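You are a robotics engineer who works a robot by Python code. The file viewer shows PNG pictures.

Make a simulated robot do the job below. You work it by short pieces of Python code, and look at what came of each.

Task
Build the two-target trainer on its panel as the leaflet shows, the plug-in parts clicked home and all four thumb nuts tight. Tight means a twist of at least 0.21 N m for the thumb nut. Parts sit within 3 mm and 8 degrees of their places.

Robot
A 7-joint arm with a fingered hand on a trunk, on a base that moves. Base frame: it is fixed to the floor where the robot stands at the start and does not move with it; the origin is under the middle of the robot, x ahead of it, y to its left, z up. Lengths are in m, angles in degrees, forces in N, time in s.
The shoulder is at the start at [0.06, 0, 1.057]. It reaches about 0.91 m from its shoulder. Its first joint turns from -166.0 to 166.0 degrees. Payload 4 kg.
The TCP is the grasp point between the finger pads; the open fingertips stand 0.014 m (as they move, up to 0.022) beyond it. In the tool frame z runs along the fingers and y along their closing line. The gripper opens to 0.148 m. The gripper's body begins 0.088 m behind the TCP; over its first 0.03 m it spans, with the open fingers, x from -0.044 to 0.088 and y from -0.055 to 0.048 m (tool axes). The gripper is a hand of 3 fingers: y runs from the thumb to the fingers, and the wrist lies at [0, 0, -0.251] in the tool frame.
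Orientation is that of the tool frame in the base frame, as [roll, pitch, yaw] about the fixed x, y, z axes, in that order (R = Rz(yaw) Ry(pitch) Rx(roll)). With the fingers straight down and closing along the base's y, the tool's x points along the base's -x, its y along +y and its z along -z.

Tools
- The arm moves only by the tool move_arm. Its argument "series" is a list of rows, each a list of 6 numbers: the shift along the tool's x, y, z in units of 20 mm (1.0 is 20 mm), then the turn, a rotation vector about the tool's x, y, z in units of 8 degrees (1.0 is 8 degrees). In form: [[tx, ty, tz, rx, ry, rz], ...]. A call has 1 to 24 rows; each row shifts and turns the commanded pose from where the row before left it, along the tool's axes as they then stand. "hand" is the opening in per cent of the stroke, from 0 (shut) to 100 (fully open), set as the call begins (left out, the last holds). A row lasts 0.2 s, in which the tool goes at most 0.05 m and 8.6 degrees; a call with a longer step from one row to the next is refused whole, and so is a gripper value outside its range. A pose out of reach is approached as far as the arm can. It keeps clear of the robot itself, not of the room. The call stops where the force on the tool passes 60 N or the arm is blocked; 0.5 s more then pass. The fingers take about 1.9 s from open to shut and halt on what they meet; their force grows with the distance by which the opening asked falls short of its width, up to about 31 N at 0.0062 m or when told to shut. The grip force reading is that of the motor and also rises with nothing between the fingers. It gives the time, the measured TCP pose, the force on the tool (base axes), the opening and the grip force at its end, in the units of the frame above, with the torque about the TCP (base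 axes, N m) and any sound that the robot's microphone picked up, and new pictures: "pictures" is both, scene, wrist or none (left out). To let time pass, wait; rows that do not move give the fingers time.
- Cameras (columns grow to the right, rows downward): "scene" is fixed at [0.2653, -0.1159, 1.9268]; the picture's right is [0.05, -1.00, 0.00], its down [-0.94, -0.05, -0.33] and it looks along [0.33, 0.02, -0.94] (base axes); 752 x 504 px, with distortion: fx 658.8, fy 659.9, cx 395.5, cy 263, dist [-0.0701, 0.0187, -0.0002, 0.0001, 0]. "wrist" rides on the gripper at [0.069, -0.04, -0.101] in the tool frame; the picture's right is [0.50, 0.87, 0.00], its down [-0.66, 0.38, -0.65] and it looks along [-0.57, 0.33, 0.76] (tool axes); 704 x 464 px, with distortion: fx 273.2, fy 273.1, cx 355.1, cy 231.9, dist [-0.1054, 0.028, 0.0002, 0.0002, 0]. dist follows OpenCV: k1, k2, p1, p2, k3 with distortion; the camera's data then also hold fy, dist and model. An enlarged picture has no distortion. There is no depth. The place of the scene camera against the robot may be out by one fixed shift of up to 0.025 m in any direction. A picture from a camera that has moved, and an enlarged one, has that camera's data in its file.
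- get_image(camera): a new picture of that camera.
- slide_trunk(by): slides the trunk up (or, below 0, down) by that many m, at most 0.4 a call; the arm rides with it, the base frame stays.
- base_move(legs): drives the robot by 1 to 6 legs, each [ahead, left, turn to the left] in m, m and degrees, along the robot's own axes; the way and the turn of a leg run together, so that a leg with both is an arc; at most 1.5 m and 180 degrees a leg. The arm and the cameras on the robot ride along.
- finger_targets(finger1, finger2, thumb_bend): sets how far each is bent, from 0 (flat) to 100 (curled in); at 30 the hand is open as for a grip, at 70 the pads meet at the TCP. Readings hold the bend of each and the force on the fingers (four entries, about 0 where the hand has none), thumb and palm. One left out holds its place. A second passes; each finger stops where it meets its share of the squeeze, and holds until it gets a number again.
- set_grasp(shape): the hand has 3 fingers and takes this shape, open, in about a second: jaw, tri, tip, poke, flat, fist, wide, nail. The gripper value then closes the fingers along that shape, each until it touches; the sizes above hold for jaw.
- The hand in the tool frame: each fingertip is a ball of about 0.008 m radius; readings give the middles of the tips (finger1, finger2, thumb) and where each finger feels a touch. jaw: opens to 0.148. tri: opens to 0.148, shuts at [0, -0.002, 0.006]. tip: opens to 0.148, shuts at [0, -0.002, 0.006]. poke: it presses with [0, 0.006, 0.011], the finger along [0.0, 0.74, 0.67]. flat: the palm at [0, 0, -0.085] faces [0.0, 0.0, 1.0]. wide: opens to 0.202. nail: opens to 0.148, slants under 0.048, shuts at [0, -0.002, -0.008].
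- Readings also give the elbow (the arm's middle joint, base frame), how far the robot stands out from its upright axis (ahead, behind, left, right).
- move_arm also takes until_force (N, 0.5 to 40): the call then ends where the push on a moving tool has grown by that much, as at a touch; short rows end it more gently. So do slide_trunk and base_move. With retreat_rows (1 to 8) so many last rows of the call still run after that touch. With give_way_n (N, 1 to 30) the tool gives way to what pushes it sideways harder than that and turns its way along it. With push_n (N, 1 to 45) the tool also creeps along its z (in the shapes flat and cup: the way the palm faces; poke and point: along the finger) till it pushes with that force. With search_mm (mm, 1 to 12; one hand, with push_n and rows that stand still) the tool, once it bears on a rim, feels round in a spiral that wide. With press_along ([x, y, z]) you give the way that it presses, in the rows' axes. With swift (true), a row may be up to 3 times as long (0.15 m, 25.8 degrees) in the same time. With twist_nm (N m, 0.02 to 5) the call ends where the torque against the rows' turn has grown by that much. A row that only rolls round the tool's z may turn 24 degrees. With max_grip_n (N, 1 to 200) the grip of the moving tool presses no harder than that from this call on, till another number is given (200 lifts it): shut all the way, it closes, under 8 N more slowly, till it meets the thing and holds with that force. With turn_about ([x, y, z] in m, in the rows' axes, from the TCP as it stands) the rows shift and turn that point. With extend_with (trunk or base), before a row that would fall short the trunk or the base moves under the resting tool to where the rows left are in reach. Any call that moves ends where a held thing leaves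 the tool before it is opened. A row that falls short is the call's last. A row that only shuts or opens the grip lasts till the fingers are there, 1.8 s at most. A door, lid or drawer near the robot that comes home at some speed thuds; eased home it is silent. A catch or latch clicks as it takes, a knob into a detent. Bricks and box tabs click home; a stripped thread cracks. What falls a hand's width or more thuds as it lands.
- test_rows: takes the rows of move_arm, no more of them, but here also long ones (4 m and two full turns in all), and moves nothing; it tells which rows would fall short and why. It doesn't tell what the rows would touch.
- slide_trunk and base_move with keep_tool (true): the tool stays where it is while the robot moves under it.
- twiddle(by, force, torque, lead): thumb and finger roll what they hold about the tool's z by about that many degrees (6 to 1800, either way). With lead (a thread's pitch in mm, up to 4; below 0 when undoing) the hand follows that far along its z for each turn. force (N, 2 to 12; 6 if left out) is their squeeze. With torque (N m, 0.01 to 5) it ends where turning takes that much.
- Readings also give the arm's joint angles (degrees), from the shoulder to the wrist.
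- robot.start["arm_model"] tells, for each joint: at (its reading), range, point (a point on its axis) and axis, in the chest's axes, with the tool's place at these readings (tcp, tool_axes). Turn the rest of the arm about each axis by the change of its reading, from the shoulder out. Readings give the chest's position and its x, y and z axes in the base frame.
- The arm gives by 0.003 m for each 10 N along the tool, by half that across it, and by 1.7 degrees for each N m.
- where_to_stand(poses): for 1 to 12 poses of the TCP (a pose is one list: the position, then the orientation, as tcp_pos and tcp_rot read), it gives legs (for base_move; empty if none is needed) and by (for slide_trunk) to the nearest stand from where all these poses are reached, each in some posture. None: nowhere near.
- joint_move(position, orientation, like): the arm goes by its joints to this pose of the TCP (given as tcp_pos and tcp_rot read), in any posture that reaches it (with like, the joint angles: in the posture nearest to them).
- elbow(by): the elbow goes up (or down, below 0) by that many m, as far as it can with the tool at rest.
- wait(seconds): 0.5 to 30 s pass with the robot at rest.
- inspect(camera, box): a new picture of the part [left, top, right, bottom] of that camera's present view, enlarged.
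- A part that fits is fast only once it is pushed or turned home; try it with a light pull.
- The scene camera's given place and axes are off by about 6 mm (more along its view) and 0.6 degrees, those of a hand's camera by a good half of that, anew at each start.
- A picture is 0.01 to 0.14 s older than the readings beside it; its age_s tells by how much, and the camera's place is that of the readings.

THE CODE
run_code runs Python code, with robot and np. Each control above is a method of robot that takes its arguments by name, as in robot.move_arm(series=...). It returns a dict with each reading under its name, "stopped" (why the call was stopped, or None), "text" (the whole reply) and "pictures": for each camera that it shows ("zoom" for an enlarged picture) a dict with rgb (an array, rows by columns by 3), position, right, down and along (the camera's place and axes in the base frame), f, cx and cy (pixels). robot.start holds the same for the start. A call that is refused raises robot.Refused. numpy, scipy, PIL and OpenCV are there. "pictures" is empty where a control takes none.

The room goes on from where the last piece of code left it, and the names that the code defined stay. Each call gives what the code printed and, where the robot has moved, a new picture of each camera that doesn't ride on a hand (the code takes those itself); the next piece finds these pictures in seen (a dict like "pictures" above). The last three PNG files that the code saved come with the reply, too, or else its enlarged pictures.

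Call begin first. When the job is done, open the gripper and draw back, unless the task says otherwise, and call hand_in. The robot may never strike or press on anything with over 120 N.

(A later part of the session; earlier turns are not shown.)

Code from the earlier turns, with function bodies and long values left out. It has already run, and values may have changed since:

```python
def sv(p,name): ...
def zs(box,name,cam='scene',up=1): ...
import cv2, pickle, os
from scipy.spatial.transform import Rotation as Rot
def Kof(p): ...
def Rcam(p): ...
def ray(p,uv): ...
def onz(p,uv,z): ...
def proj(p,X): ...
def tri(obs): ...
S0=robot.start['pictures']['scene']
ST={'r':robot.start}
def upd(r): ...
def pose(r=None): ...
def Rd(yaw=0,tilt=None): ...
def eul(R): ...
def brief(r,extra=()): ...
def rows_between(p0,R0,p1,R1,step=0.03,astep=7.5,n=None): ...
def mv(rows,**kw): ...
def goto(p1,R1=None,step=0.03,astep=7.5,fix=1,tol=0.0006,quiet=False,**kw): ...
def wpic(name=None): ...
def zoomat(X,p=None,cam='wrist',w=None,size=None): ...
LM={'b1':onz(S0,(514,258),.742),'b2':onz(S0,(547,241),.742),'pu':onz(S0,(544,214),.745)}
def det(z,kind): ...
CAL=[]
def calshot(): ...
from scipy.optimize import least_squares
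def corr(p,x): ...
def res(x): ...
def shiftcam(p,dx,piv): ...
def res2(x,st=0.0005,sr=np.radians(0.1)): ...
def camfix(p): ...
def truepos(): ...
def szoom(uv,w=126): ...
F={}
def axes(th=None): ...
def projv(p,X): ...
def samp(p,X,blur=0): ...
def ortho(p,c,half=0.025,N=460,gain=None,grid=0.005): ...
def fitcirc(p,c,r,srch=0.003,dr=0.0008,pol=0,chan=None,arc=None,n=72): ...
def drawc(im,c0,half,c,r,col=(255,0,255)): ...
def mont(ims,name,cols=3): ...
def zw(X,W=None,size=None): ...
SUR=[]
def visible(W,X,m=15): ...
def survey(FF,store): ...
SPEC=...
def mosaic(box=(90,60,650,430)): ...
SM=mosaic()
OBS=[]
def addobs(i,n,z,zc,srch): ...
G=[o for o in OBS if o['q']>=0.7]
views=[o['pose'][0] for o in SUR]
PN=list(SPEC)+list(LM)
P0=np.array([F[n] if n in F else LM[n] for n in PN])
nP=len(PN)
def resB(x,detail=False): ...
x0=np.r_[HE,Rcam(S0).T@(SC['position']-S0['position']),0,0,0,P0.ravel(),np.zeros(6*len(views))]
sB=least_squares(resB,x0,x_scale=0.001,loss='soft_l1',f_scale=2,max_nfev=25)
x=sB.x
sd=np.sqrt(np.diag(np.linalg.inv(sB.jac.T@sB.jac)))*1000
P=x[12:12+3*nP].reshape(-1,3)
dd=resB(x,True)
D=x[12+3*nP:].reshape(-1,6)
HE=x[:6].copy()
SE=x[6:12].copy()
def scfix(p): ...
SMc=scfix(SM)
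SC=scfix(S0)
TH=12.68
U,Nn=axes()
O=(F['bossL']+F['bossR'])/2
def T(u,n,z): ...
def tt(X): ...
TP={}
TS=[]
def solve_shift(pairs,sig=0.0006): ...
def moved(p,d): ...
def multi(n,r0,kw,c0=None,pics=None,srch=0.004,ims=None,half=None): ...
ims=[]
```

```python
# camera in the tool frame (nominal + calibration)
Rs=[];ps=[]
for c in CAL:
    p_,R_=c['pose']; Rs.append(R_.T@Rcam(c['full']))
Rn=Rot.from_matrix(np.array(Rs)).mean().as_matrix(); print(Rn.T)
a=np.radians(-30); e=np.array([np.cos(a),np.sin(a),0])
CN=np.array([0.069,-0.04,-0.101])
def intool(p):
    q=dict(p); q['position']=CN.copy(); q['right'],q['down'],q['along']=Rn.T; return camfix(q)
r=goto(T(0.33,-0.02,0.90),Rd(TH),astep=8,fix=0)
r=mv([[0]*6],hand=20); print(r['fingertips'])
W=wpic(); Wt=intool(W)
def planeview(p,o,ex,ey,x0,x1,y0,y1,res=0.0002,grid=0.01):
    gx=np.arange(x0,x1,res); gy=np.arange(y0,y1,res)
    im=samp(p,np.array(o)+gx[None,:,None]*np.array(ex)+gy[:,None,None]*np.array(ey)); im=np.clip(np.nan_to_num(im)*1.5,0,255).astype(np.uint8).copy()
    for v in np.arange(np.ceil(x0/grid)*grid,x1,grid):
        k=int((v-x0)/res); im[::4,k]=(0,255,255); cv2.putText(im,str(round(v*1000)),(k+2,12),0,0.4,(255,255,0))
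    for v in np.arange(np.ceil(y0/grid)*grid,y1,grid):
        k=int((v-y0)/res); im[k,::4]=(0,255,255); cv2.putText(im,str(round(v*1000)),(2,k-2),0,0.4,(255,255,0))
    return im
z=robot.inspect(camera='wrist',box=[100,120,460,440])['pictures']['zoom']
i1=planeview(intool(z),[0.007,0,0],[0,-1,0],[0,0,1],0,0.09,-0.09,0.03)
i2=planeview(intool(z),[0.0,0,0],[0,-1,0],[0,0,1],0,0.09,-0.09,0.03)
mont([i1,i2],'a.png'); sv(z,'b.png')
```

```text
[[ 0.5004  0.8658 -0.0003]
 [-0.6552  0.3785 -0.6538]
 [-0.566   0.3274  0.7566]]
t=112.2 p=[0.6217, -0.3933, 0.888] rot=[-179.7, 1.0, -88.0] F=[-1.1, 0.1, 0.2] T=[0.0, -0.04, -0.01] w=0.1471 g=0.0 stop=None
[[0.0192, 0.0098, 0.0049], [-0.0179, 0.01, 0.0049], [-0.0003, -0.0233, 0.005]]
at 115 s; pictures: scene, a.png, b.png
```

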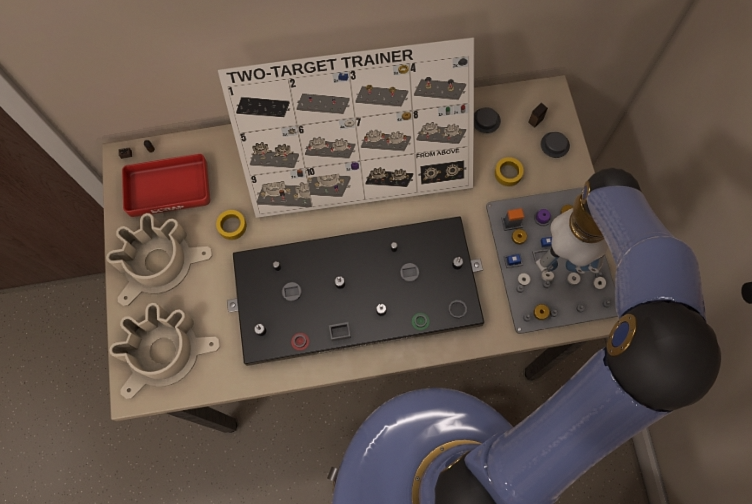

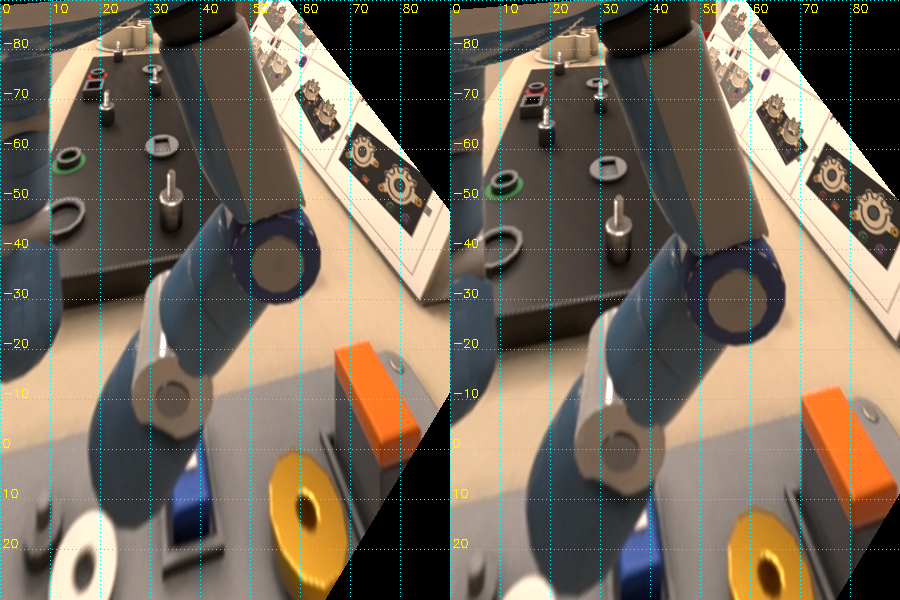

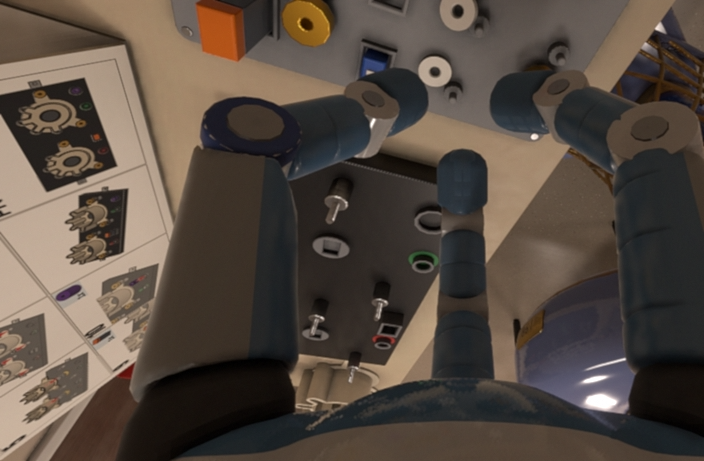

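```python
def yawof(R): return np.degrees(np.arctan2(-R[1,0],-R[0,0]))
def rows_path(p0,R0,p1,R1,step=0.03,astep=7.5,dyaw=None,n=None):
    # split into a turn about tool z and a remaining tilt
    Rr=R0.T@R1; tw=np.degrees(np.arctan2(Rr[1,0]-Rr[0,1],Rr[0,0]+Rr[1,1]))
    q7=ST['r']['joint angles'][6]
    if abs(tw)>25:
        tw=min((tw,tw-360,tw+360),key=lambda t:max(0,abs(q7+t)-150)*10+abs(t))
    sw=Rot.from_matrix(Rr@Rot.from_euler('z',-tw,degrees=True).as_matrix()).as_rotvec()
    d=p1-p0
    if n is None: n=max(1,int(np.ceil(np.linalg.norm(d)/step-1e-9)),int(np.ceil(np.hypot(abs(tw),np.degrees(np.linalg.norm(sw)))/astep-1e-9)))
    rows=[];R=R0.copy()
    for i in range(1,n+1):
        Rk=R0@Rot.from_rotvec(sw*i/n).as_matrix()@Rot.from_euler('z',tw*i/n,degrees=True).as_matrix()
        rows.append((R.T@d/n/0.02).tolist()+(Rot.from_matrix(R.T@Rk).as_rotvec(degrees=True)/8).tolist()); R=Rk
    return rows
def goto(p1,R1=None,step=0.03,astep=8,quiet=False,**kw):
    p0,R0=pose(); p1=np.array(p1,float); R1=R0 if R1 is None else R1
    rows=rows_path(p0,R0,p1,R1,step,astep)
    for i in range(0,len(rows),24):
        r=mv(rows[i:i+24],**kw)
        if r['stopped']:
            brief(r)
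            if 'until_force' in kw: return r
            raise RuntimeError('stopped')
    p0,R0=pose(); e=np.linalg.norm(p1-p0); ea=np.degrees(Rot.from_matrix(R0.T@R1).magnitude())
    if e>0.008 or ea>3: print(r['text']); raise RuntimeError(f'short {e} {ea}')
    if not quiet: bt(r)
    return r
def bt(r=None):
    r=r or ST['r']; p,R=pose(r); Fv=np.array(r['force'])
    print(f"t={r['t']} T={np.round(tt(p)*1000,1)} yaw-TH={(yawof(R)-TH+180)%360-180:.1f} tilt=({np.degrees(R[:,2]@U):.1f},{np.degrees(R[:,2]@Nn):.1f}) F=({Fv@U:.1f},{Fv@Nn:.1f},{Fv[2]:.1f}) Tq={r['torque']} w={r['width']} g={r['gripper_force']} q7={r['joint angles'][6]} stop={r['stopped']}"+''.join(' | '+l for l in r['text'].split('\n') if l.split(':')[0] not in KNOWN))
KNOWN={'t','tcp_pos','tcp_rot','force','torque','width','gripper_force','shape','bend','finger forces','fingertips','joint angles','elbow',"joints allow a turn about the tool's z of",'trunk travel left (down, up)','robot x, y, heading','stands out','chest position','chest axes'}
def finger_pts(w):
    r=w/2+8; B=np.array([40,-85.]); E=np.array([r,6.]); L1,L2=48,55.5; d=min(np.linalg.norm(E-B),L1+L2-0.01); e=(E-B)/np.linalg.norm(E-B)
    a=(L1*L1-L2*L2+d*d)/2/d; K=B+a*e+np.sqrt(L1*L1-a*a)*np.array([e[1],-e[0]])
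    pts=[(E+(K-E)*s,8+1.8*s) for s in np.linspace(0,1,15)]+[(K+(B-K)*s,10) for s in np.linspace(0.1,1,8)]
    out=[]
    for az in (30,150,270):
        c,s=np.cos(np.radians(az)),np.sin(np.radians(az))
        out+=[[q[0]*c,q[0]*s,q[1],rad] for q,rad in pts]
    out+=[[0,0,-125,48],[75,-43,-110,22]]
    return np.array(out)
OB={}
def cyl(n,u,v,r,top): OB[n]=('c',u,v,r,top)
def box(n,u,v,a,b,top): OB[n]=('b',u,v,a/2,b/2,top)
def clear(c,yaw,w,skip=(),Rm=None):
    # c in table mm, yaw relative to table
    P=finger_pts(w); R=Rd(TH+yaw) if Rm is None else Rm; Wd=P[:,:3]@R.T; Q=np.c_[Wd@U,Wd@Nn,Wd[:,2]]+c; best=(1e9,None)
    for n,o in OB.items():
        if n in skip: continue
        if o[0]=='c': h=np.maximum(np.hypot(Q[:,0]-o[1],Q[:,1]-o[2])-o[3],0)
        else: h=np.hypot(np.maximum(np.abs(Q[:,0]-o[1])-o[3],0),np.maximum(np.abs(Q[:,1]-o[2])-o[4],0))
        d=(np.hypot(h,np.maximum(Q[:,2]-o[-1],0))-P[:,3]).min()
        if d<best[0]: best=(round(float(d),1),n)
    return best
im=ortho(SMc,T(0.385,-0.01,0.7718),0.135,N=1080,grid=0.01); sv(im,'a.png')
r=goto(T(0.33,-0.02,0.92),Rd(TH-100)); r=goto(T(0.33,-0.02,0.92),Rd(TH))
```

```text
t=119.9 T=[327.9 -19.1 919.5] yaw-TH=-100.0 tilt=(0.3,0.0) F=(0.2,-0.0,0.0) Tq=[0.04, 0.0, -0.04] w=0.0309 g=0.1 q7=25.1 stop=None
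t=122.8 T=[332.  -19.9 919.3] yaw-TH=-0.3 tilt=(-0.3,-0.1) F=(-0.0,0.8,-0.4) Tq=[0.02, 0.03, 0.02] w=0.0309 g=0.1 q7=-67.7 stop=None
at 123 s; pictures: scene, a.png
```

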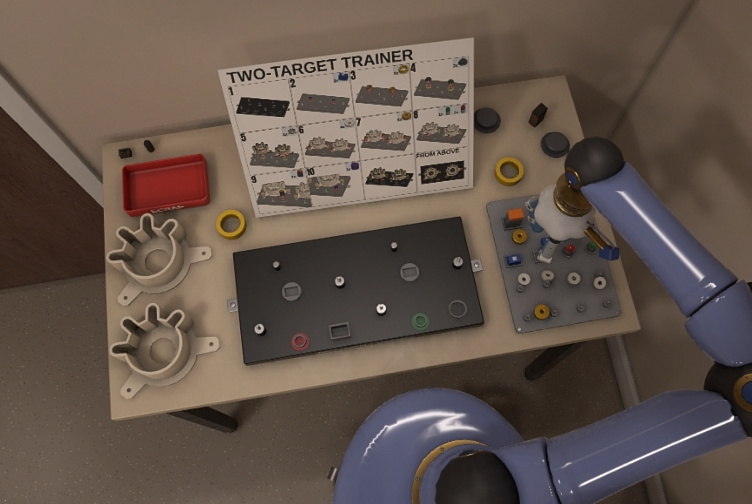

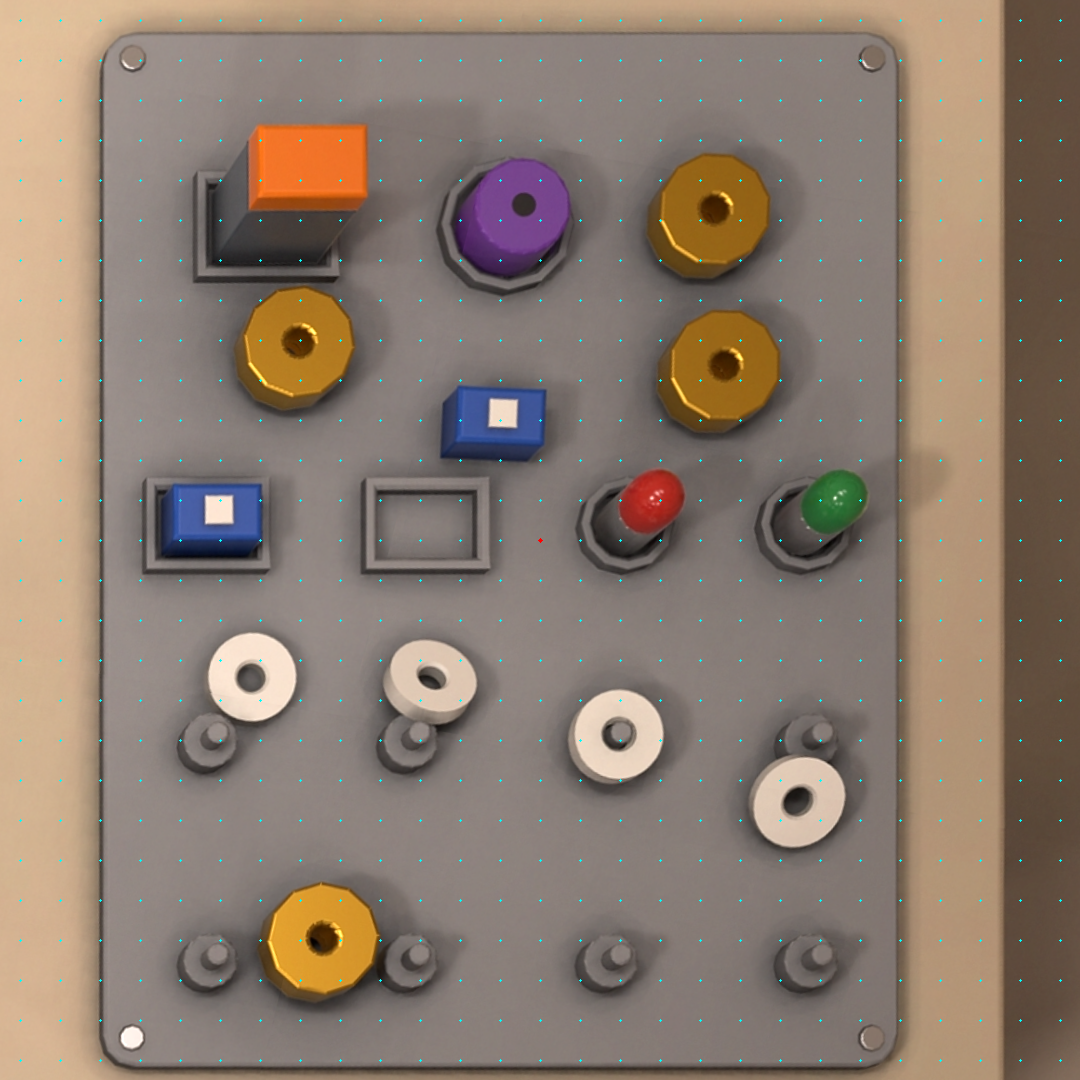

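```python
for i,o in enumerate(SUR):
    o['zc']={n:shiftcam(camfix(z),D[i],o['pose'][0]) for n,z in o['z'].items()}
def side(p,c,ex=None,z0=0.760,z1=0.815,hw=0.02,res=0.00012,lab=''):
    c=np.array(c,float); 
    if ex is None:
        v=c-p['position']; v[2]=0; v/=np.linalg.norm(v); ex=np.array([v[1],-v[0],0])
    im=planeview(p,[c[0],c[1],0.8],ex,[0,0,-1],-hw,hw,0.8-z1,0.8-z0,res,0.005)
    cv2.putText(im,lab,(40,30),0,0.5,(255,0,255)); return im
ims=[side(TS[0]['zc']['b2'],T(0.3734,0.0121,0),U,lab='b2'),side(TS[0]['zc']['orange'],T(0.3175,0.0615,0),U,z1=0.82,z0=0.765,lab='or'),side(TS[0]['zc']['ledR'],T(0.4075,-0.005,0),lab='led'),side(TS[0]['zc']['nest'],T(0.358,-0.0165,0),U,lab='nest'),
 side(SUR[7]['zc']['s4top'],F['s4top'],z0=0.775,z1=0.83,lab='s4'),side(SUR[5]['zc']['s2top'],F['s2top'],z0=0.775,z1=0.83,lab='s2'),side(SUR[4]['zc']['pinL'],F['pinL'],z0=0.775,z1=0.83,lab='pin'),side(TS[1]['zc']['ring2'] if 'ring2' in TS[1]['zc'] else TS[2]['zc']['ring2'],TP['ring2'],hw=0.03,res=0.00018,z0=0.74,lab='ring')]
mont(ims,'a.png',cols=4)
im=ortho(SMc,T(0,-0.01,0.7853),0.235,N=1410,grid=0.01); sv(im[330:1080],'b.png')
```

```text
at 123 s; pictures: a.png, b.png
```

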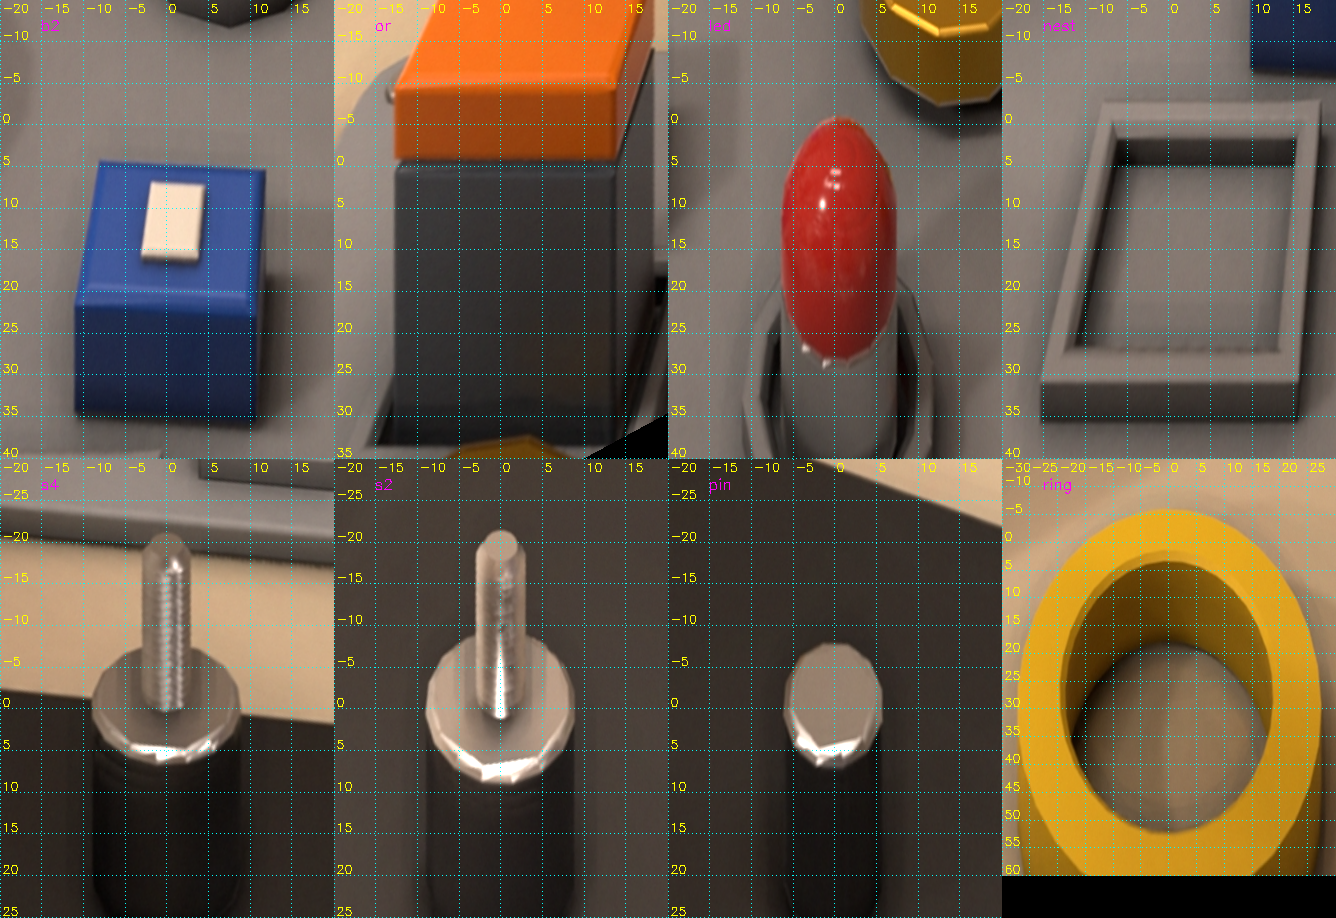

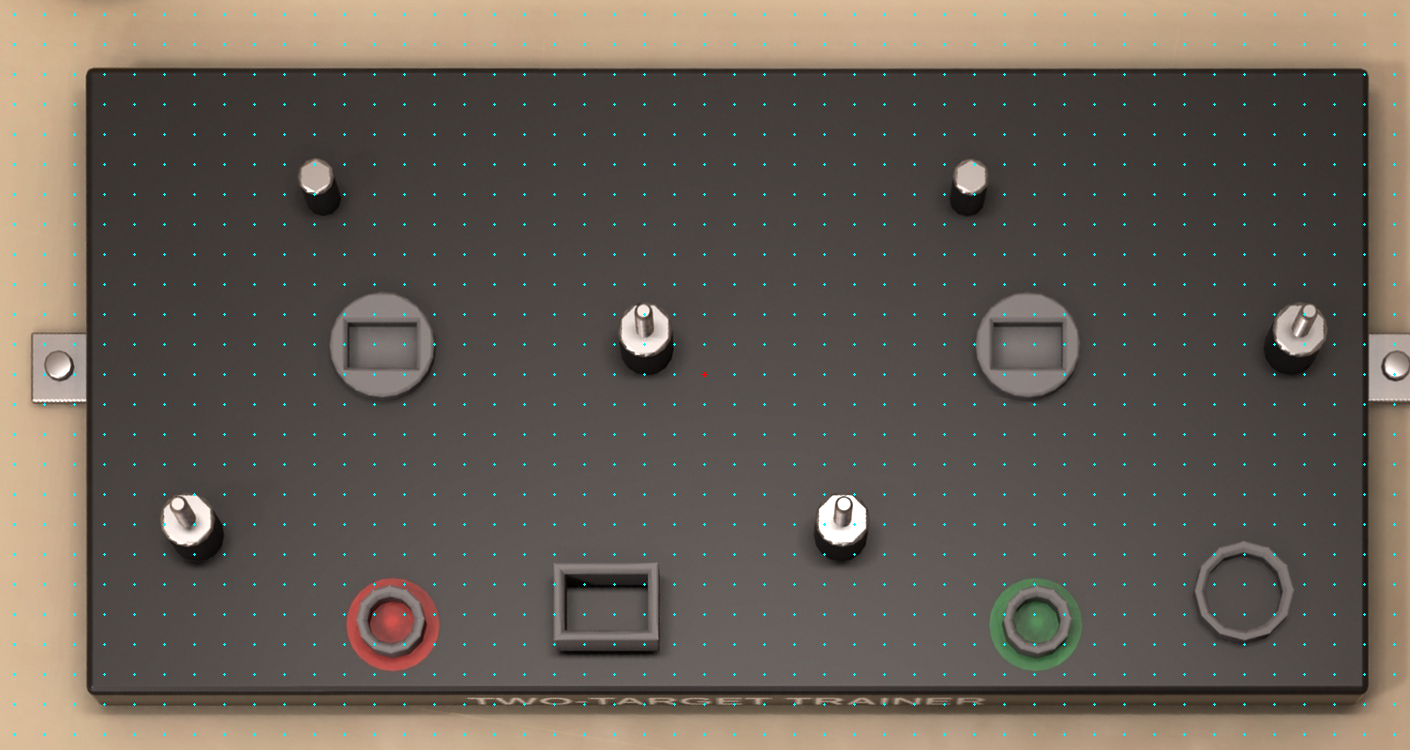

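```python
OB.clear()
box('tray',375,-12,200,260,764.3); box('panel',8,-21,427,208,780.3); box('table',0,100,1000,600,760.3)
box('b1',302.9,-4.8,22,14,779.3); box('nest1',303,-5,31.5,23.5,769.3); box('nest2',358,-5,31.5,23.5,769.3); box('b2',373.4,19.1,22,14,779.3)
cyl('pu',377.9,70.2,12,781.4); cyl('nestpu',378,70,17,769.3); box('orange',317.7,70,27,17.5,809.5); box('nestor',317.7,70,36,27,769.3)
cyl('ledR',407.5,-5,7,794.5); cyl('ledG',452.5,-5,7,794.5); cyl('nestR',407.5,-5,12,769.3); cyl('nestG',452.5,-5,12,769.3)
for n in ('nutA','nutB','nutC'): q=tt(TP[n])*1000; cyl(n,q[0],q[1],14,779.3)
cyl('nutD',328,-112,15,783)
cyl('w1',313.8,-43.5,11,769.3); cyl('w2',358,-45,11,775); cyl('w3',403,-60,11,777.3); cyl('w4',451,-74,11,775)
for i,u in enumerate((302.8,352.8,402.8,452.8)):
    for j,v in enumerate((-60,-115)): cyl(f'ped{j}{i}',u,v,7,772.3); cyl(f'peg{j}{i}',u,v,2.7,780)
for k in '1234': q=tt(F['s%stop'%k])*1000; cyl('stud'+k,q[0],q[1],3,820); cyl('spacer'+k,q[0],q[1],9,801)
for n,u in (('L',-107.6),('R',107.6)): cyl('boss'+n,u,0,18,785.3); cyl('pin'+n,u-20.5,49.5,6,801)
cyl('sockR',-104.6,-92,11.7,787); cyl('sockG',110.7,-92,11.7,787); box('rect',-33,-88,35,26,792); cyl('buzz',180,-82,16.5,786)
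for n,c in (('b1',(302.9,-4.8)),('b2',(373.4,19.1))):
    for yaw in (0,180,90,-90):
        off=Rd(TH+yaw)@np.array([0,3.7 if abs(yaw)==90 else -1.7,0])
        print(n,yaw,[clear(np.array([c[0]+off@U,c[1]+off@Nn,zc+6]),yaw,w,skip=(n,)) for zc in (775,777) for w in (20,32)])
for n,c in (('L',-107.6),('R',107.6)):
    print(n,[(yaw,clear(np.array([c,0,795+6]),yaw,32)) for yaw in (0,180,90,-90)])
```

```text
b1 0 [(-1.2, 'nest1'), (2.5, 'nest1'), (0.5, 'nest1'), (3.7, 'nest1')]
b1 180 [(-1.2, 'nest1'), (-3.1, 'nutA'), (0.5, 'nest1'), (-2.0, 'nutA')]
b1 90 [(-2.3, 'nest1'), (0.4, 'nest1'), (-0.3, 'nest1'), (1.9, 'nest1')]
b1 -90 [(-2.2, 'nest1'), (0.6, 'nest1'), (-0.2, 'nest1'), (2.0, 'nest1')]
b2 0 [(-2.3, 'nest2'), (-2.3, 'nest2'), (-0.3, 'nest2'), (-0.3, 'nest2')]
b2 180 [(1.0, 'nest2'), (2.7, 'tray'), (2.4, 'nest2'), (3.4, 'ledR')]
b2 90 [(-8.3, 'ledR'), (-8.7, 'ledR'), (-7.2, 'ledR'), (-8.6, 'ledR')]
b2 -90 [(-2.3, 'nest2'), (-2.3, 'nest2'), (-0.3, 'nest2'), (-0.3, 'nest2')]
L [(0, (3.4, 'bossL')), (180, (3.4, 'bossL')), (90, (3.4, 'bossL')), (-90, (3.4, 'bossL'))]
R [(0, (3.4, 'bossR')), (180, (3.4, 'bossR')), (90, (3.4, 'bossR')), (-90, (3.4, 'bossR'))]
at 123 s; pictures: none, as the robot has not moved
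```

```python
CT=intool(W); CTp=CT['position']; CTR=Rcam(CT)
KF={n:(F[n],)+SPEC[n][:2] for n in ('bossL','bossR','green','red')}
KF['w1']=(TP['w1'],0.01105,dict(pol=1,dr=0.0003)); KF['w3']=(TP['w3'],0.01105,dict(pol=1,dr=0.0003))
for n in LM: KF[n]=(LM[n],None,None)
LOC={}
def loc(names=None,v=False):
    W=wpic(); Wc=camfix(W); pr=[];used=[]; zs_={}
    cand=[n for n in (names or KF) if n in KF and visible(W,KF[n][0],8)]
    cand.sort(key=lambda n:np.linalg.norm(KF[n][0]-W['position']))
    for n in cand[:5]:
        X,r0,kw=KF[n]; z=zw(X,W,size=(r0 or 0.006)*2.7); zs_[n]=z
        if r0 is None:
            d=det(z,n[0])
            if d is None or np.linalg.norm(proj(z,X)-d[1])*np.linalg.norm(X-z['position'])/z['f']>0.003: continue
            pr.append((ray(z,d[1]),X)); used.append(n)
        else:
            c,r1,q=fitcirc(z,X,r0,srch=0.003,**kw)
            if q<0.7: continue
            vv=c-z['position']; pr.append(((z['position'],vv/np.linalg.norm(vv)),X)); used.append(n)
    d=solve_shift(pr)
    ee=[np.linalg.norm(np.cross(X-o-d,vv)) for (o,vv),X in pr]
    while len(pr)>2 and max(ee)>0.0002:
        k=int(np.argmax(ee)); pr.pop(k); used.pop(k); d=solve_shift(pr); ee=[np.linalg.norm(np.cross(X-o-d,vv)) for (o,vv),X in pr]
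    R=Rcam(Wc)@CTR.T; p=Wc['position']+d-R@CTp
    LOC.update(p=p,R=R,d=d,W=W,used=used,Wc=moved(Wc,d),zs={n:moved(z,d) for n,z in zs_.items()})
    if v: print('loc',np.round(tt(p)*1000,2),'yaw %.2f'%((yawof(R)-TH+180)%360-180),'tilt %.2f %.2f'%(np.degrees(R[:,2]@U),np.degrees(R[:,2]@Nn)),used,np.round(np.array(ee)*1000,2),'d',np.round(d*1000,1))
    return p,R
def lz(X,size=None):
    return moved(zw(X,LOC['W'],size),LOC['d'])
def rel(d,n=1,rv=None,**kw):
    R=pose()[1]; row=list(R.T@np.array(d,float)/0.02/n)+([0,0,0] if rv is None else list(R.T@np.degrees(rv)/8/n))
    return mv([row]*n+[[0]*6]*kw.pop('rest',0),**kw)
def servo(p1,R1,names=None,tol=0.0003,it=6,v=False,gain=0.9):
    for k in range(it):
        p,R=loc(names,v); e=p1-p; rv=Rot.from_matrix(R1@R.T).as_rotvec()
        if np.linalg.norm(e[:2])<tol and abs(e[2])<2*tol and np.degrees(np.linalg.norm(rv))<0.45: break
        if np.linalg.norm(e)>0.012: raise RuntimeError('far')
        rel(e*gain,rv=rv*gain if np.degrees(np.linalg.norm(rv))>0.25 else None,rest=1)
    else: p,R=loc(names,v); e=p1-p
    print('servo',k,np.round(np.array([e@U,e@Nn,e[2]])*1000,2),'ang %.2f'%np.degrees(Rot.from_matrix(R1@R.T).magnitude()),LOC['used'])
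    return p,R
r=goto(T(0.115,-0.045,0.86),Rd(TH+180),hand=0)
r=goto(T(0.115,-0.045,0.803),Rd(TH+180))
servo(T(0.115,-0.045,0.800),Rd(TH+180),v=True)
sv(LOC['W'],'a.png')
```

```text
t=127.7 T=[114.9 -46.8 858. ] yaw-TH=-180.0 tilt=(0.3,-0.2) F=(0.6,-0.7,-0.4) Tq=[0.0, 0.01, 0.01] w=0.0 g=30.6 q7=130.6 stop=None
t=128.6 T=[114.4 -45.2 802.5] yaw-TH=-179.8 tilt=(-0.3,0.1) F=(-1.2,0.3,0.1) Tq=[0.01, -0.02, -0.01] w=0.0 g=30.8 q7=141.2 stop=None
loc [116.06 -45.06 801.62] yaw -179.82 tilt -0.20 0.17 ['bossR', 'b1', 'w1'] [0.1  0.06 0.05] d [-0.9  0.1  0.6]
loc [115.96 -44.57 800.97] yaw -179.85 tilt -0.29 0.14 ['bossR', 'b1', 'w1'] [0.16 0.08 0.13] d [-0.5 -0.5  0.3]
loc [114.78 -44.98 800.15] yaw -179.94 tilt 0.27 0.05 ['b1', 'w1'] [0.06 0.07] d [-0.3  0.4 -0.5]
servo 2 [ 0.22 -0.02 -0.15] ang 0.28 ['b1', 'w1']
at 130 s; pictures: scene, a.png
```

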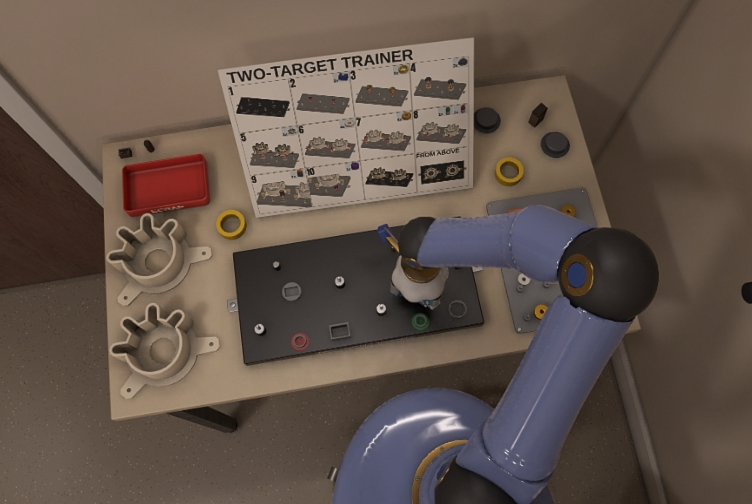

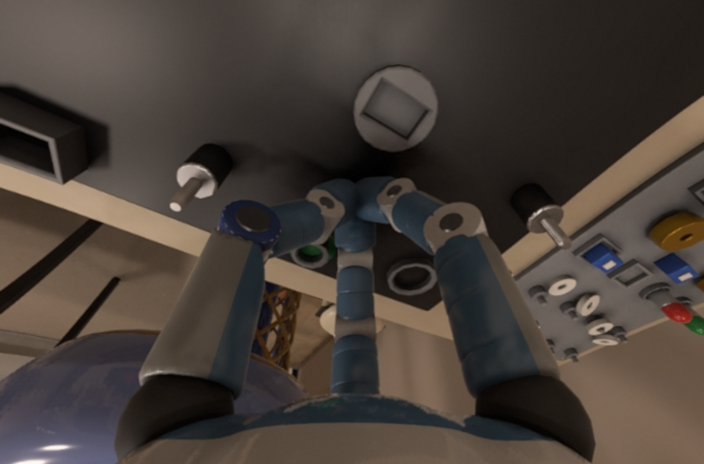

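```python
for k in range(14):
    r=rel([0,0,-0.002 if k==0 else -0.0008],rest=3); p,R=loc()
    print(np.round(tt(p)*1000,2),r['force'],r['finger forces'],[f[2] for f in r['fingertips']],LOC['used'])
    if r['force'][2]>5: break
print(r['text'])
r=rel([0,0,0.03],n=2)
```

```text
[114.6  -44.25 799.09] [0.2, 0.5, 0.8] [0.0, 0.0, 0.0, 0.0, 0.0, 0.1] [0.006, 0.0065, 0.0048] ['bossR', 'b1', 'w1']
[114.5  -44.07 798.31] [0.2, -0.2, 0.4] [0.0, 0.0, 0.1, 0.1, 0.1, 0.0] [0.006, 0.0065, 0.0048] ['bossR', 'b1', 'w1']
[114.5  -44.1  798.32] [-0.6, -0.2, -0.5] [0.0, 0.0, 0.1, 0.0, 0.1, 0.1] [0.006, 0.0065, 0.0048] ['bossR', 'b1', 'w1']
[114.56 -44.08 796.65] [0.1, -0.1, 0.6] [0.0, 0.0, 0.0, 0.0, 0.0, 0.1] [0.006, 0.0065, 0.0048] ['bossR', 'b1', 'w1']
[113.92 -44.46 796.48] [1.3, 0.1, -0.1] [0.0, 0.1, 0.0, 0.0, 0.0, 0.0] [0.006, 0.0065, 0.0048] ['bossR', 'b1', 'w1']
[113.92 -44.47 796.49] [0.0, 0.7, 0.4] [0.1, 0.1, 0.0, 0.0, 0.0, 0.0] [0.006, 0.0065, 0.0048] ['bossR', 'b1', 'w1']
[113.96 -44.59 796.29] [0.0, -1.0, 3.6] [0.0, 0.0, 0.0, 0.0, 0.0, 0.0] [0.006, 0.0065, 0.0048] ['bossR', 'b1', 'w1']
[114.01 -44.68 796.14] [-1.6, -0.5, 6.3] [0.0, 0.0, 0.1, 0.0, 0.0, 0.0] [0.006, 0.0065, 0.0048] ['bossR', 'b1', 'w1']
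t: 136.8
tcp_pos: [0.5764, -0.1565, 0.7975]
tcp_rot: [179.7, -0.1, 12.9]
force: [-1.6, -0.5, 6.3]
mean force: [-0.77, -0.4, 6.58]
torque: [0.02, 0.04, -0.01]
width: 0.0
gripper_force: 31.3
shape: tip
bend: [71.0, 71.0, 70.0]
finger forces: [0.0, 0.0, 0.1, 0.0, 0.0, 0.0]
fingertips: [[0.0048, 0.0028, 0.006], [-0.0046, 0.0025, 0.0065], [-0.0002, -0.0052, 0.0048]]
joint angles: [-137.7, -40.9, -129.2, 130.1, -58.9, 36.8, 143.0]
elbow: [0.4628, -0.3331, 1.2947]
joints allow a turn about the tool's z of: [40.0, -330.0]
trunk travel left (down, up): [-0.492, 0.098]
robot x, y, heading: [0.1825, -0.2478, 12.6]
stands out: [0.499, 0.346, 0.32, 0.318]
chest position: [0.1824, -0.2493, 1.0568]
chest axes: [[0.9769, 0.2137, 0.0003], [-0.2137, 0.9769, 0.0], [-0.0003, -0.0001, 1.0]]
at 138 s; pictures: scene, 547_zoom.png, 548_zoom.png, 549_zoom.png
```

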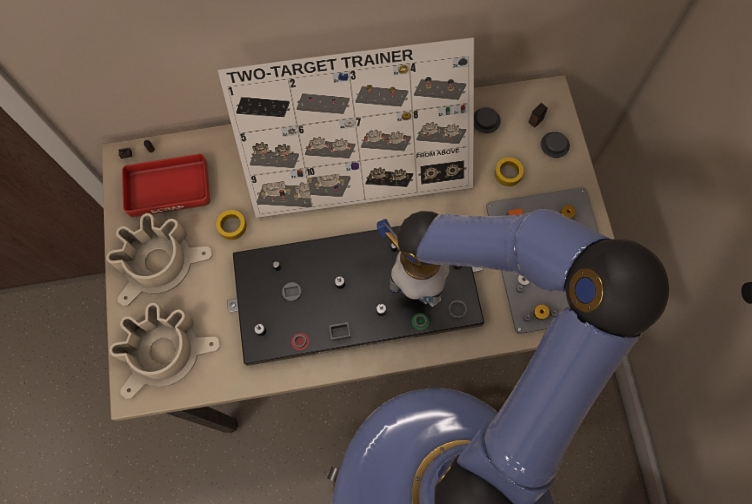

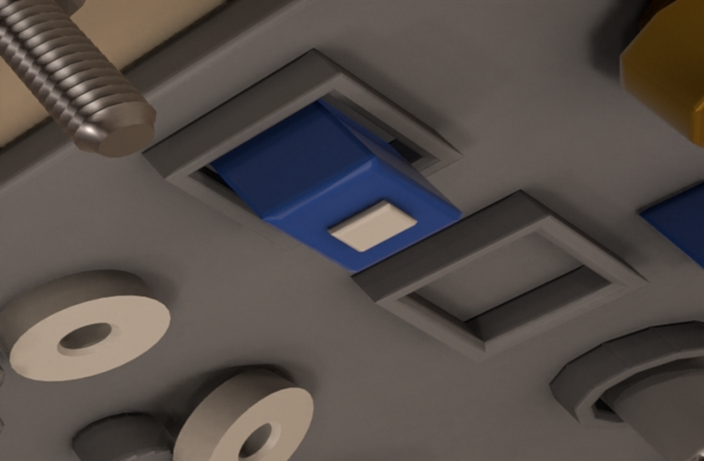

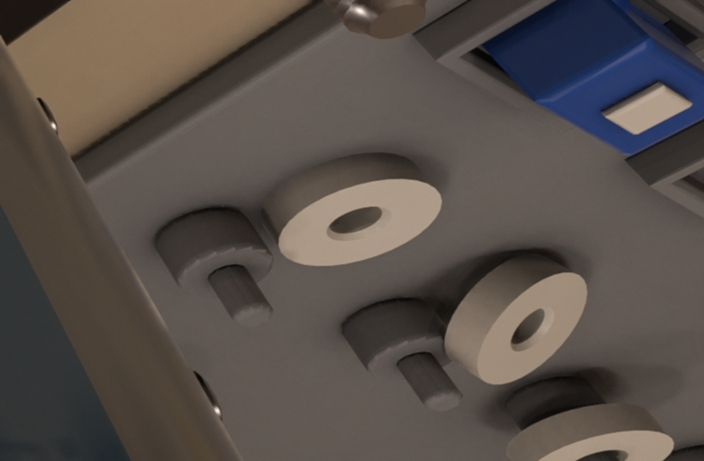

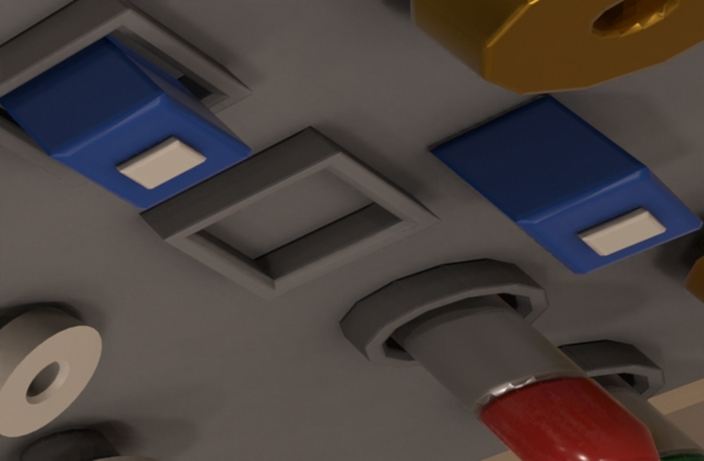

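```python
def finger_pts(w):
    r=w/2+8; B=np.array([40,-83.]); E=np.array([r,8.]); L1,L2=48,55.5; d=min(np.linalg.norm(E-B),L1+L2-0.01); e=(E-B)/np.linalg.norm(E-B)
    a=(L1*L1-L2*L2+d*d)/2/d; K=B+a*e+np.sqrt(L1*L1-a*a)*np.array([e[1],-e[0]])
    pts=[(E+(K-E)*s,8.2+1.6*s) for s in np.linspace(0,1,15)]+[(K+(B-K)*s,10) for s in np.linspace(0.1,1,8)]
    out=[]
    for az in (30,150,270):
        c,s=np.cos(np.radians(az)),np.sin(np.radians(az))
        out+=[[q[0]*c,q[0]*s,q[1],rad] for q,rad in pts]
    out+=[[0,0,-125,48],[75,-43,-110,22]]
    return np.array(out)
def fitrect(p,c,a,b,ang=0,srch=0.0012,pol=0,free=False,sides=(0,1,2,3)):
    c=np.array(c,float); px=np.linalg.norm(c-p['position'])/p['f']; st=max(px*0.7,0.00005)
    for it,w in enumerate((srch,srch*0.6,0.0004,0.0003)):
        ex,ey=axes(TH+ang); A=[];y=[];wt=[]
        for sd,(nv,tv,h,l,k) in enumerate([(ex,ey,a/2,b/2,0),(ey,-ex,b/2,a/2,1),(-ex,-ey,a/2,b/2,0),(-ey,ex,b/2,a/2,1)]):
            if sd not in sides: continue
            ts=np.linspace(-0.8*l,0.8*l,16); rr=np.arange(-w,w+st,st)
            im=np.sqrt(samp(p,c+nv*h+ts[:,None,None]*tv+rr[None,:,None]*nv,0.8)+8); g=np.gradient(im,axis=1)
            s=np.nan_to_num(-pol*g.sum(2) if pol else np.linalg.norm(g,axis=2))
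            j=np.clip(s.argmax(1),1,len(rr)-2); i=np.arange(len(ts)); y0,y1,y2=s[i,j-1],s[i,j],s[i,j+1]
            rm=rr[j]+np.clip(0.5*(y0-y2)/(y0-2*y1+y2-1e-9),-1,1)*st
            for t_,m,yy in zip(ts,rm,y1): A.append([nv[0],nv[1],-t_]+([0.5*(k==0),0.5*(k==1)] if free else [])); y.append(m); wt.append(yy)
        A=np.array(A);y=np.array(y);wt=np.clip(np.array(wt)/np.percentile(wt,50),0,1)**2; ww=wt
        for _ in range(6):
            x=np.linalg.lstsq(A*ww[:,None],y*ww,rcond=None)[0]; e=y-A@x; ww=wt/np.sqrt(1+(e/st)**2)
        c=c+[x[0],x[1],0]; ang+=np.degrees(x[2])
        if free: a+=x[3]; b+=x[4]
    return c,ang,a,b,float(np.mean(np.abs(e)<2*st))
def drawr(im,c0,half,c,a,b,ang,col=(255,0,255)):
    N=im.shape[0]; k=N/2/half; ex,ey=axes(TH+ang)
    P=[np.array(c)-c0+sx*a/2*ex+sy*b/2*ey for sx,sy in ((1,1),(-1,1),(-1,-1),(1,-1))]
    for i in range(4):
        for s in np.linspace(0,1,8):
            d=P[i]*(1-s)+P[(i+1)%4]*s; cv2.circle(im,(int(round((N-1)/2+d@U*k)),int(round((N-1)/2-d@Nn*k))),1,col,-1)
ims=[]
for n in ('b1','b2'):
    for p in (SMc,TS[1]['zc'][n],TS[3]['zc'][n]):
        c0=LM[n]-[0,0,0.001]; c,ang,a,b,q=fitrect(p,c0,0.022,0.014,-2 if n=='b2' else 0,free=True); print(n,tt(c)*1000,ang,a,b,q)
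        im=ortho(p,c0,0.018,N=300); drawr(im,c0,0.018,c,a,b,ang); ims.append(im)
mont(ims,'a.png')
r=goto(T(0.30,-0.005,0.86),Rd(TH+180),hand=22)
r=goto(T(0.30,-0.005,0.86),Rd(TH+90),quiet=True);r=goto(T(0.3046,-0.0048,0.83),Rd(TH))
```

```text
b1 [302.8876  -4.9846 778.3007] 0.2856471270630148 0.021847536506053703 0.01360954474246785 1.0
b1 [303.0959  -4.9648 778.3007] 0.6053423759831565 0.021415723637133403 0.013410111170133715 0.8125
b1 [303.2464  -4.2629 778.3007] -0.06034554749582825 0.02335757995615282 0.014827757235595488 0.9375
b2 [373.3157  18.9835 778.2695] -2.457850761869441 0.02158764830883585 0.01350032429481594 1.0
b2 [373.4662  19.0096 778.2695] -1.9648897812574135 0.021488791596423293 0.013537617848125122 0.765625
b2 [373.2689  19.0834 778.2695] -2.4169943267809115 0.02145331792109308 0.013884233471707903 0.875
t=139.4 T=[300.   -4.7 861.9] yaw-TH=179.7 tilt=(-0.2,-0.1) F=(0.4,-0.5,-0.2) Tq=[0.01, 0.0, -0.01] w=0.0316 g=0.1 q7=104.0 stop=None
t=150.2 T=[306.2  -5.2 829. ] yaw-TH=0.1 tilt=(-0.2,-0.2) F=(-0.1,0.0,-0.1) Tq=[0.02, 0.02, -0.02] w=0.0316 g=0.0 q7=-65.5 stop=None
at 150 s; pictures: scene, a.png
```

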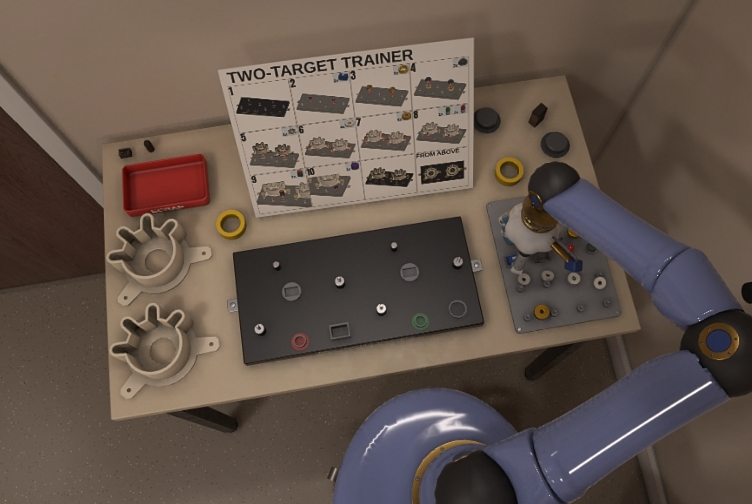

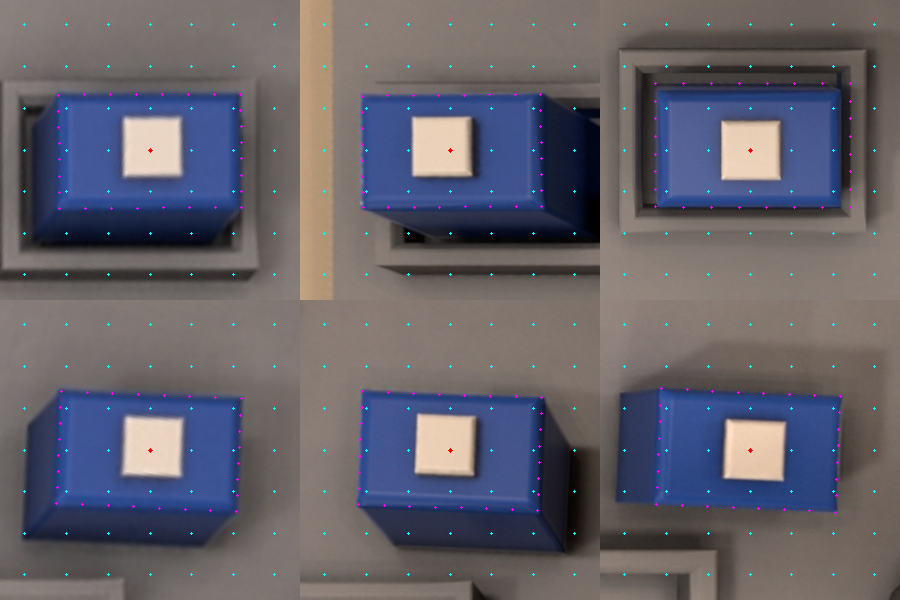

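```python
r=mv([[0]*6],hand=18)
goto(T(0.3046,-0.0049,0.797),Rd(TH+0.3)); servo(T(0.3046,-0.0049,0.796),Rd(TH+0.3))
rel([0,0,-0.008],n=2,rest=1); servo(T(0.3046,-0.0049,0.7852),Rd(TH+0.3),v=True); bt()
def close_view(name='a.png',box=(265,130,445,250)):
    z=robot.inspect(camera='wrist',box=list(box))['pictures']['zoom']
    if name: sv(z,name)
    return z
close_view()
```

```text
t=151.7 T=[304.1  -2.7 796.6] yaw-TH=0.1 tilt=(-0.1,-0.2) F=(-0.0,0.3,0.6) Tq=[-0.06, 0.03, 0.0] w=0.0266 g=0.0 q7=-63.3 stop=None
servo 5 [-0.97  0.25  0.87] ang 0.14 ['b1', 'b2']
loc [305.03  -4.96 786.85] yaw 0.38 tilt -0.06 0.10 ['w1', 'b1'] [0.16 0.15] d [-0.7 -0.7  0.4]
loc [305.03  -4.88 785.45] yaw 0.36 tilt -0.07 0.18 ['w1', 'b1'] [0.15 0.15] d [-0.2 -1.1 -0. ]
loc [305.01  -4.91 785.6 ] yaw 0.36 tilt -0.07 0.19 ['w1', 'b1'] [0.15 0.14] d [-0.2 -1.1  0. ]
loc [305.03  -4.92 785.67] yaw 0.36 tilt -0.06 0.19 ['w1', 'b1'] [0.16 0.15] d [-0.2 -1.1  0.1]
loc [305.    -4.92 785.67] yaw 0.36 tilt -0.07 0.19 ['w1', 'b1'] [0.16 0.15] d [-0.2 -1.1  0.1]
loc [303.82  -5.66 785.29] yaw 0.46 tilt -0.05 0.11 ['w1', 'b1'] [0.14 0.14] d [-0.7 -0.1  1.5]
loc [305.    -4.71 784.89] yaw 0.42 tilt 0.02 0.07 ['w1', 'b1'] [0.14 0.14] d [ 0.6 -0.6  0.6]
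servo 5 [-0.4  -0.19  0.31] ang 0.14 ['w1', 'b1']
t=159.8 T=[303.8  -5.1 784.5] yaw-TH=0.4 tilt=(-0.0,0.1) F=(0.1,-0.2,0.3) Tq=[0.03, 0.0, 0.04] w=0.0266 g=0.0 q7=-62.6 stop=None
at 160 s; pictures: scene, a.png
```

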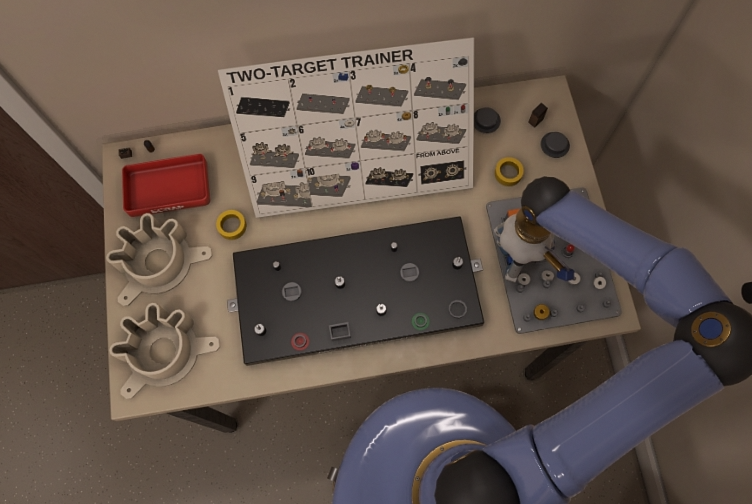

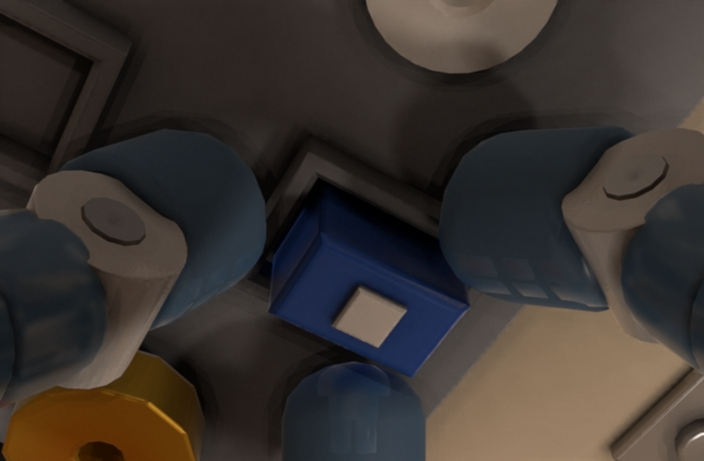

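```python
r=mv([[0]*6]*2,hand=0,max_grip_n=8); bt(); print(r['fingertips'],r['finger forces'],r['text'])
loc(['w1','w3','b2','pu'],v=True)
close_view()
```

```text
t=161.2 T=[303.5  -4.5 785.4] yaw-TH=0.4 tilt=(-0.0,0.2) F=(2.2,-0.1,1.9) Tq=[0.02, -0.01, -0.04] w=0.0129 g=7.7 q7=-62.6 stop=None | mean force: [0.17, -0.36, 0.47] | touch: [[0.0115, 0.0095, 0.0158], [-0.0112, 0.009, 0.0159], [-0.0001, -0.0056, 0.0049]]
[[0.0141, 0.0069, 0.0059], [-0.014, 0.0059, 0.0061], [0.0001, -0.0106, 0.0041]] [6.4, 7.3, 0.0, 0.0, 6.5, 0.0] t: 161.2
tcp_pos: [0.6572, -0.334, 0.7854]
tcp_rot: [180.0, 0.2, -166.9]
force: [0.4, -2.2, 1.9]
mean force: [0.17, -0.36, 0.47]
torque: [0.02, -0.01, -0.04]
width: 0.0129
gripper_force: 7.7
shape: tip
bend: [65.0, 66.0, 67.0]
finger forces: [6.4, 7.3, 0.0, 0.0, 6.5, 0.0]
fingertips: [[0.0141, 0.0069, 0.0059], [-0.014, 0.0059, 0.0061], [0.0001, -0.0106, 0.0041]]
touch: [[0.0115, 0.0095, 0.0158], [-0.0112, 0.009, 0.0159], [-0.0001, -0.0056, 0.0049]]
joint angles: [-106.4, -63.6, -114.5, 112.6, -71.9, 58.9, -62.6]
elbow: [0.4183, -0.494, 1.1908]
joints allow a turn about the tool's z of: [250.0, -110.0]
trunk travel left (down, up): [-0.492, 0.098]
robot x, y, heading: [0.1825, -0.2479, 12.6]
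stands out: [0.5, 0.346, 0.319, 0.366]
chest position: [0.1825, -0.2497, 1.0559]
chest axes: [[0.9769, 0.2136, 0.0], [-0.2136, 0.9769, 0.0001], [0.0, -0.0001, 1.0]]
loc [305.03  -4.09 785.04] yaw 0.42 tilt 0.05 0.20 ['w1', 'b2'] [0.09 0.1 ] d [-1.   1.   1.7]
at 161 s; pictures: scene, a.png
```

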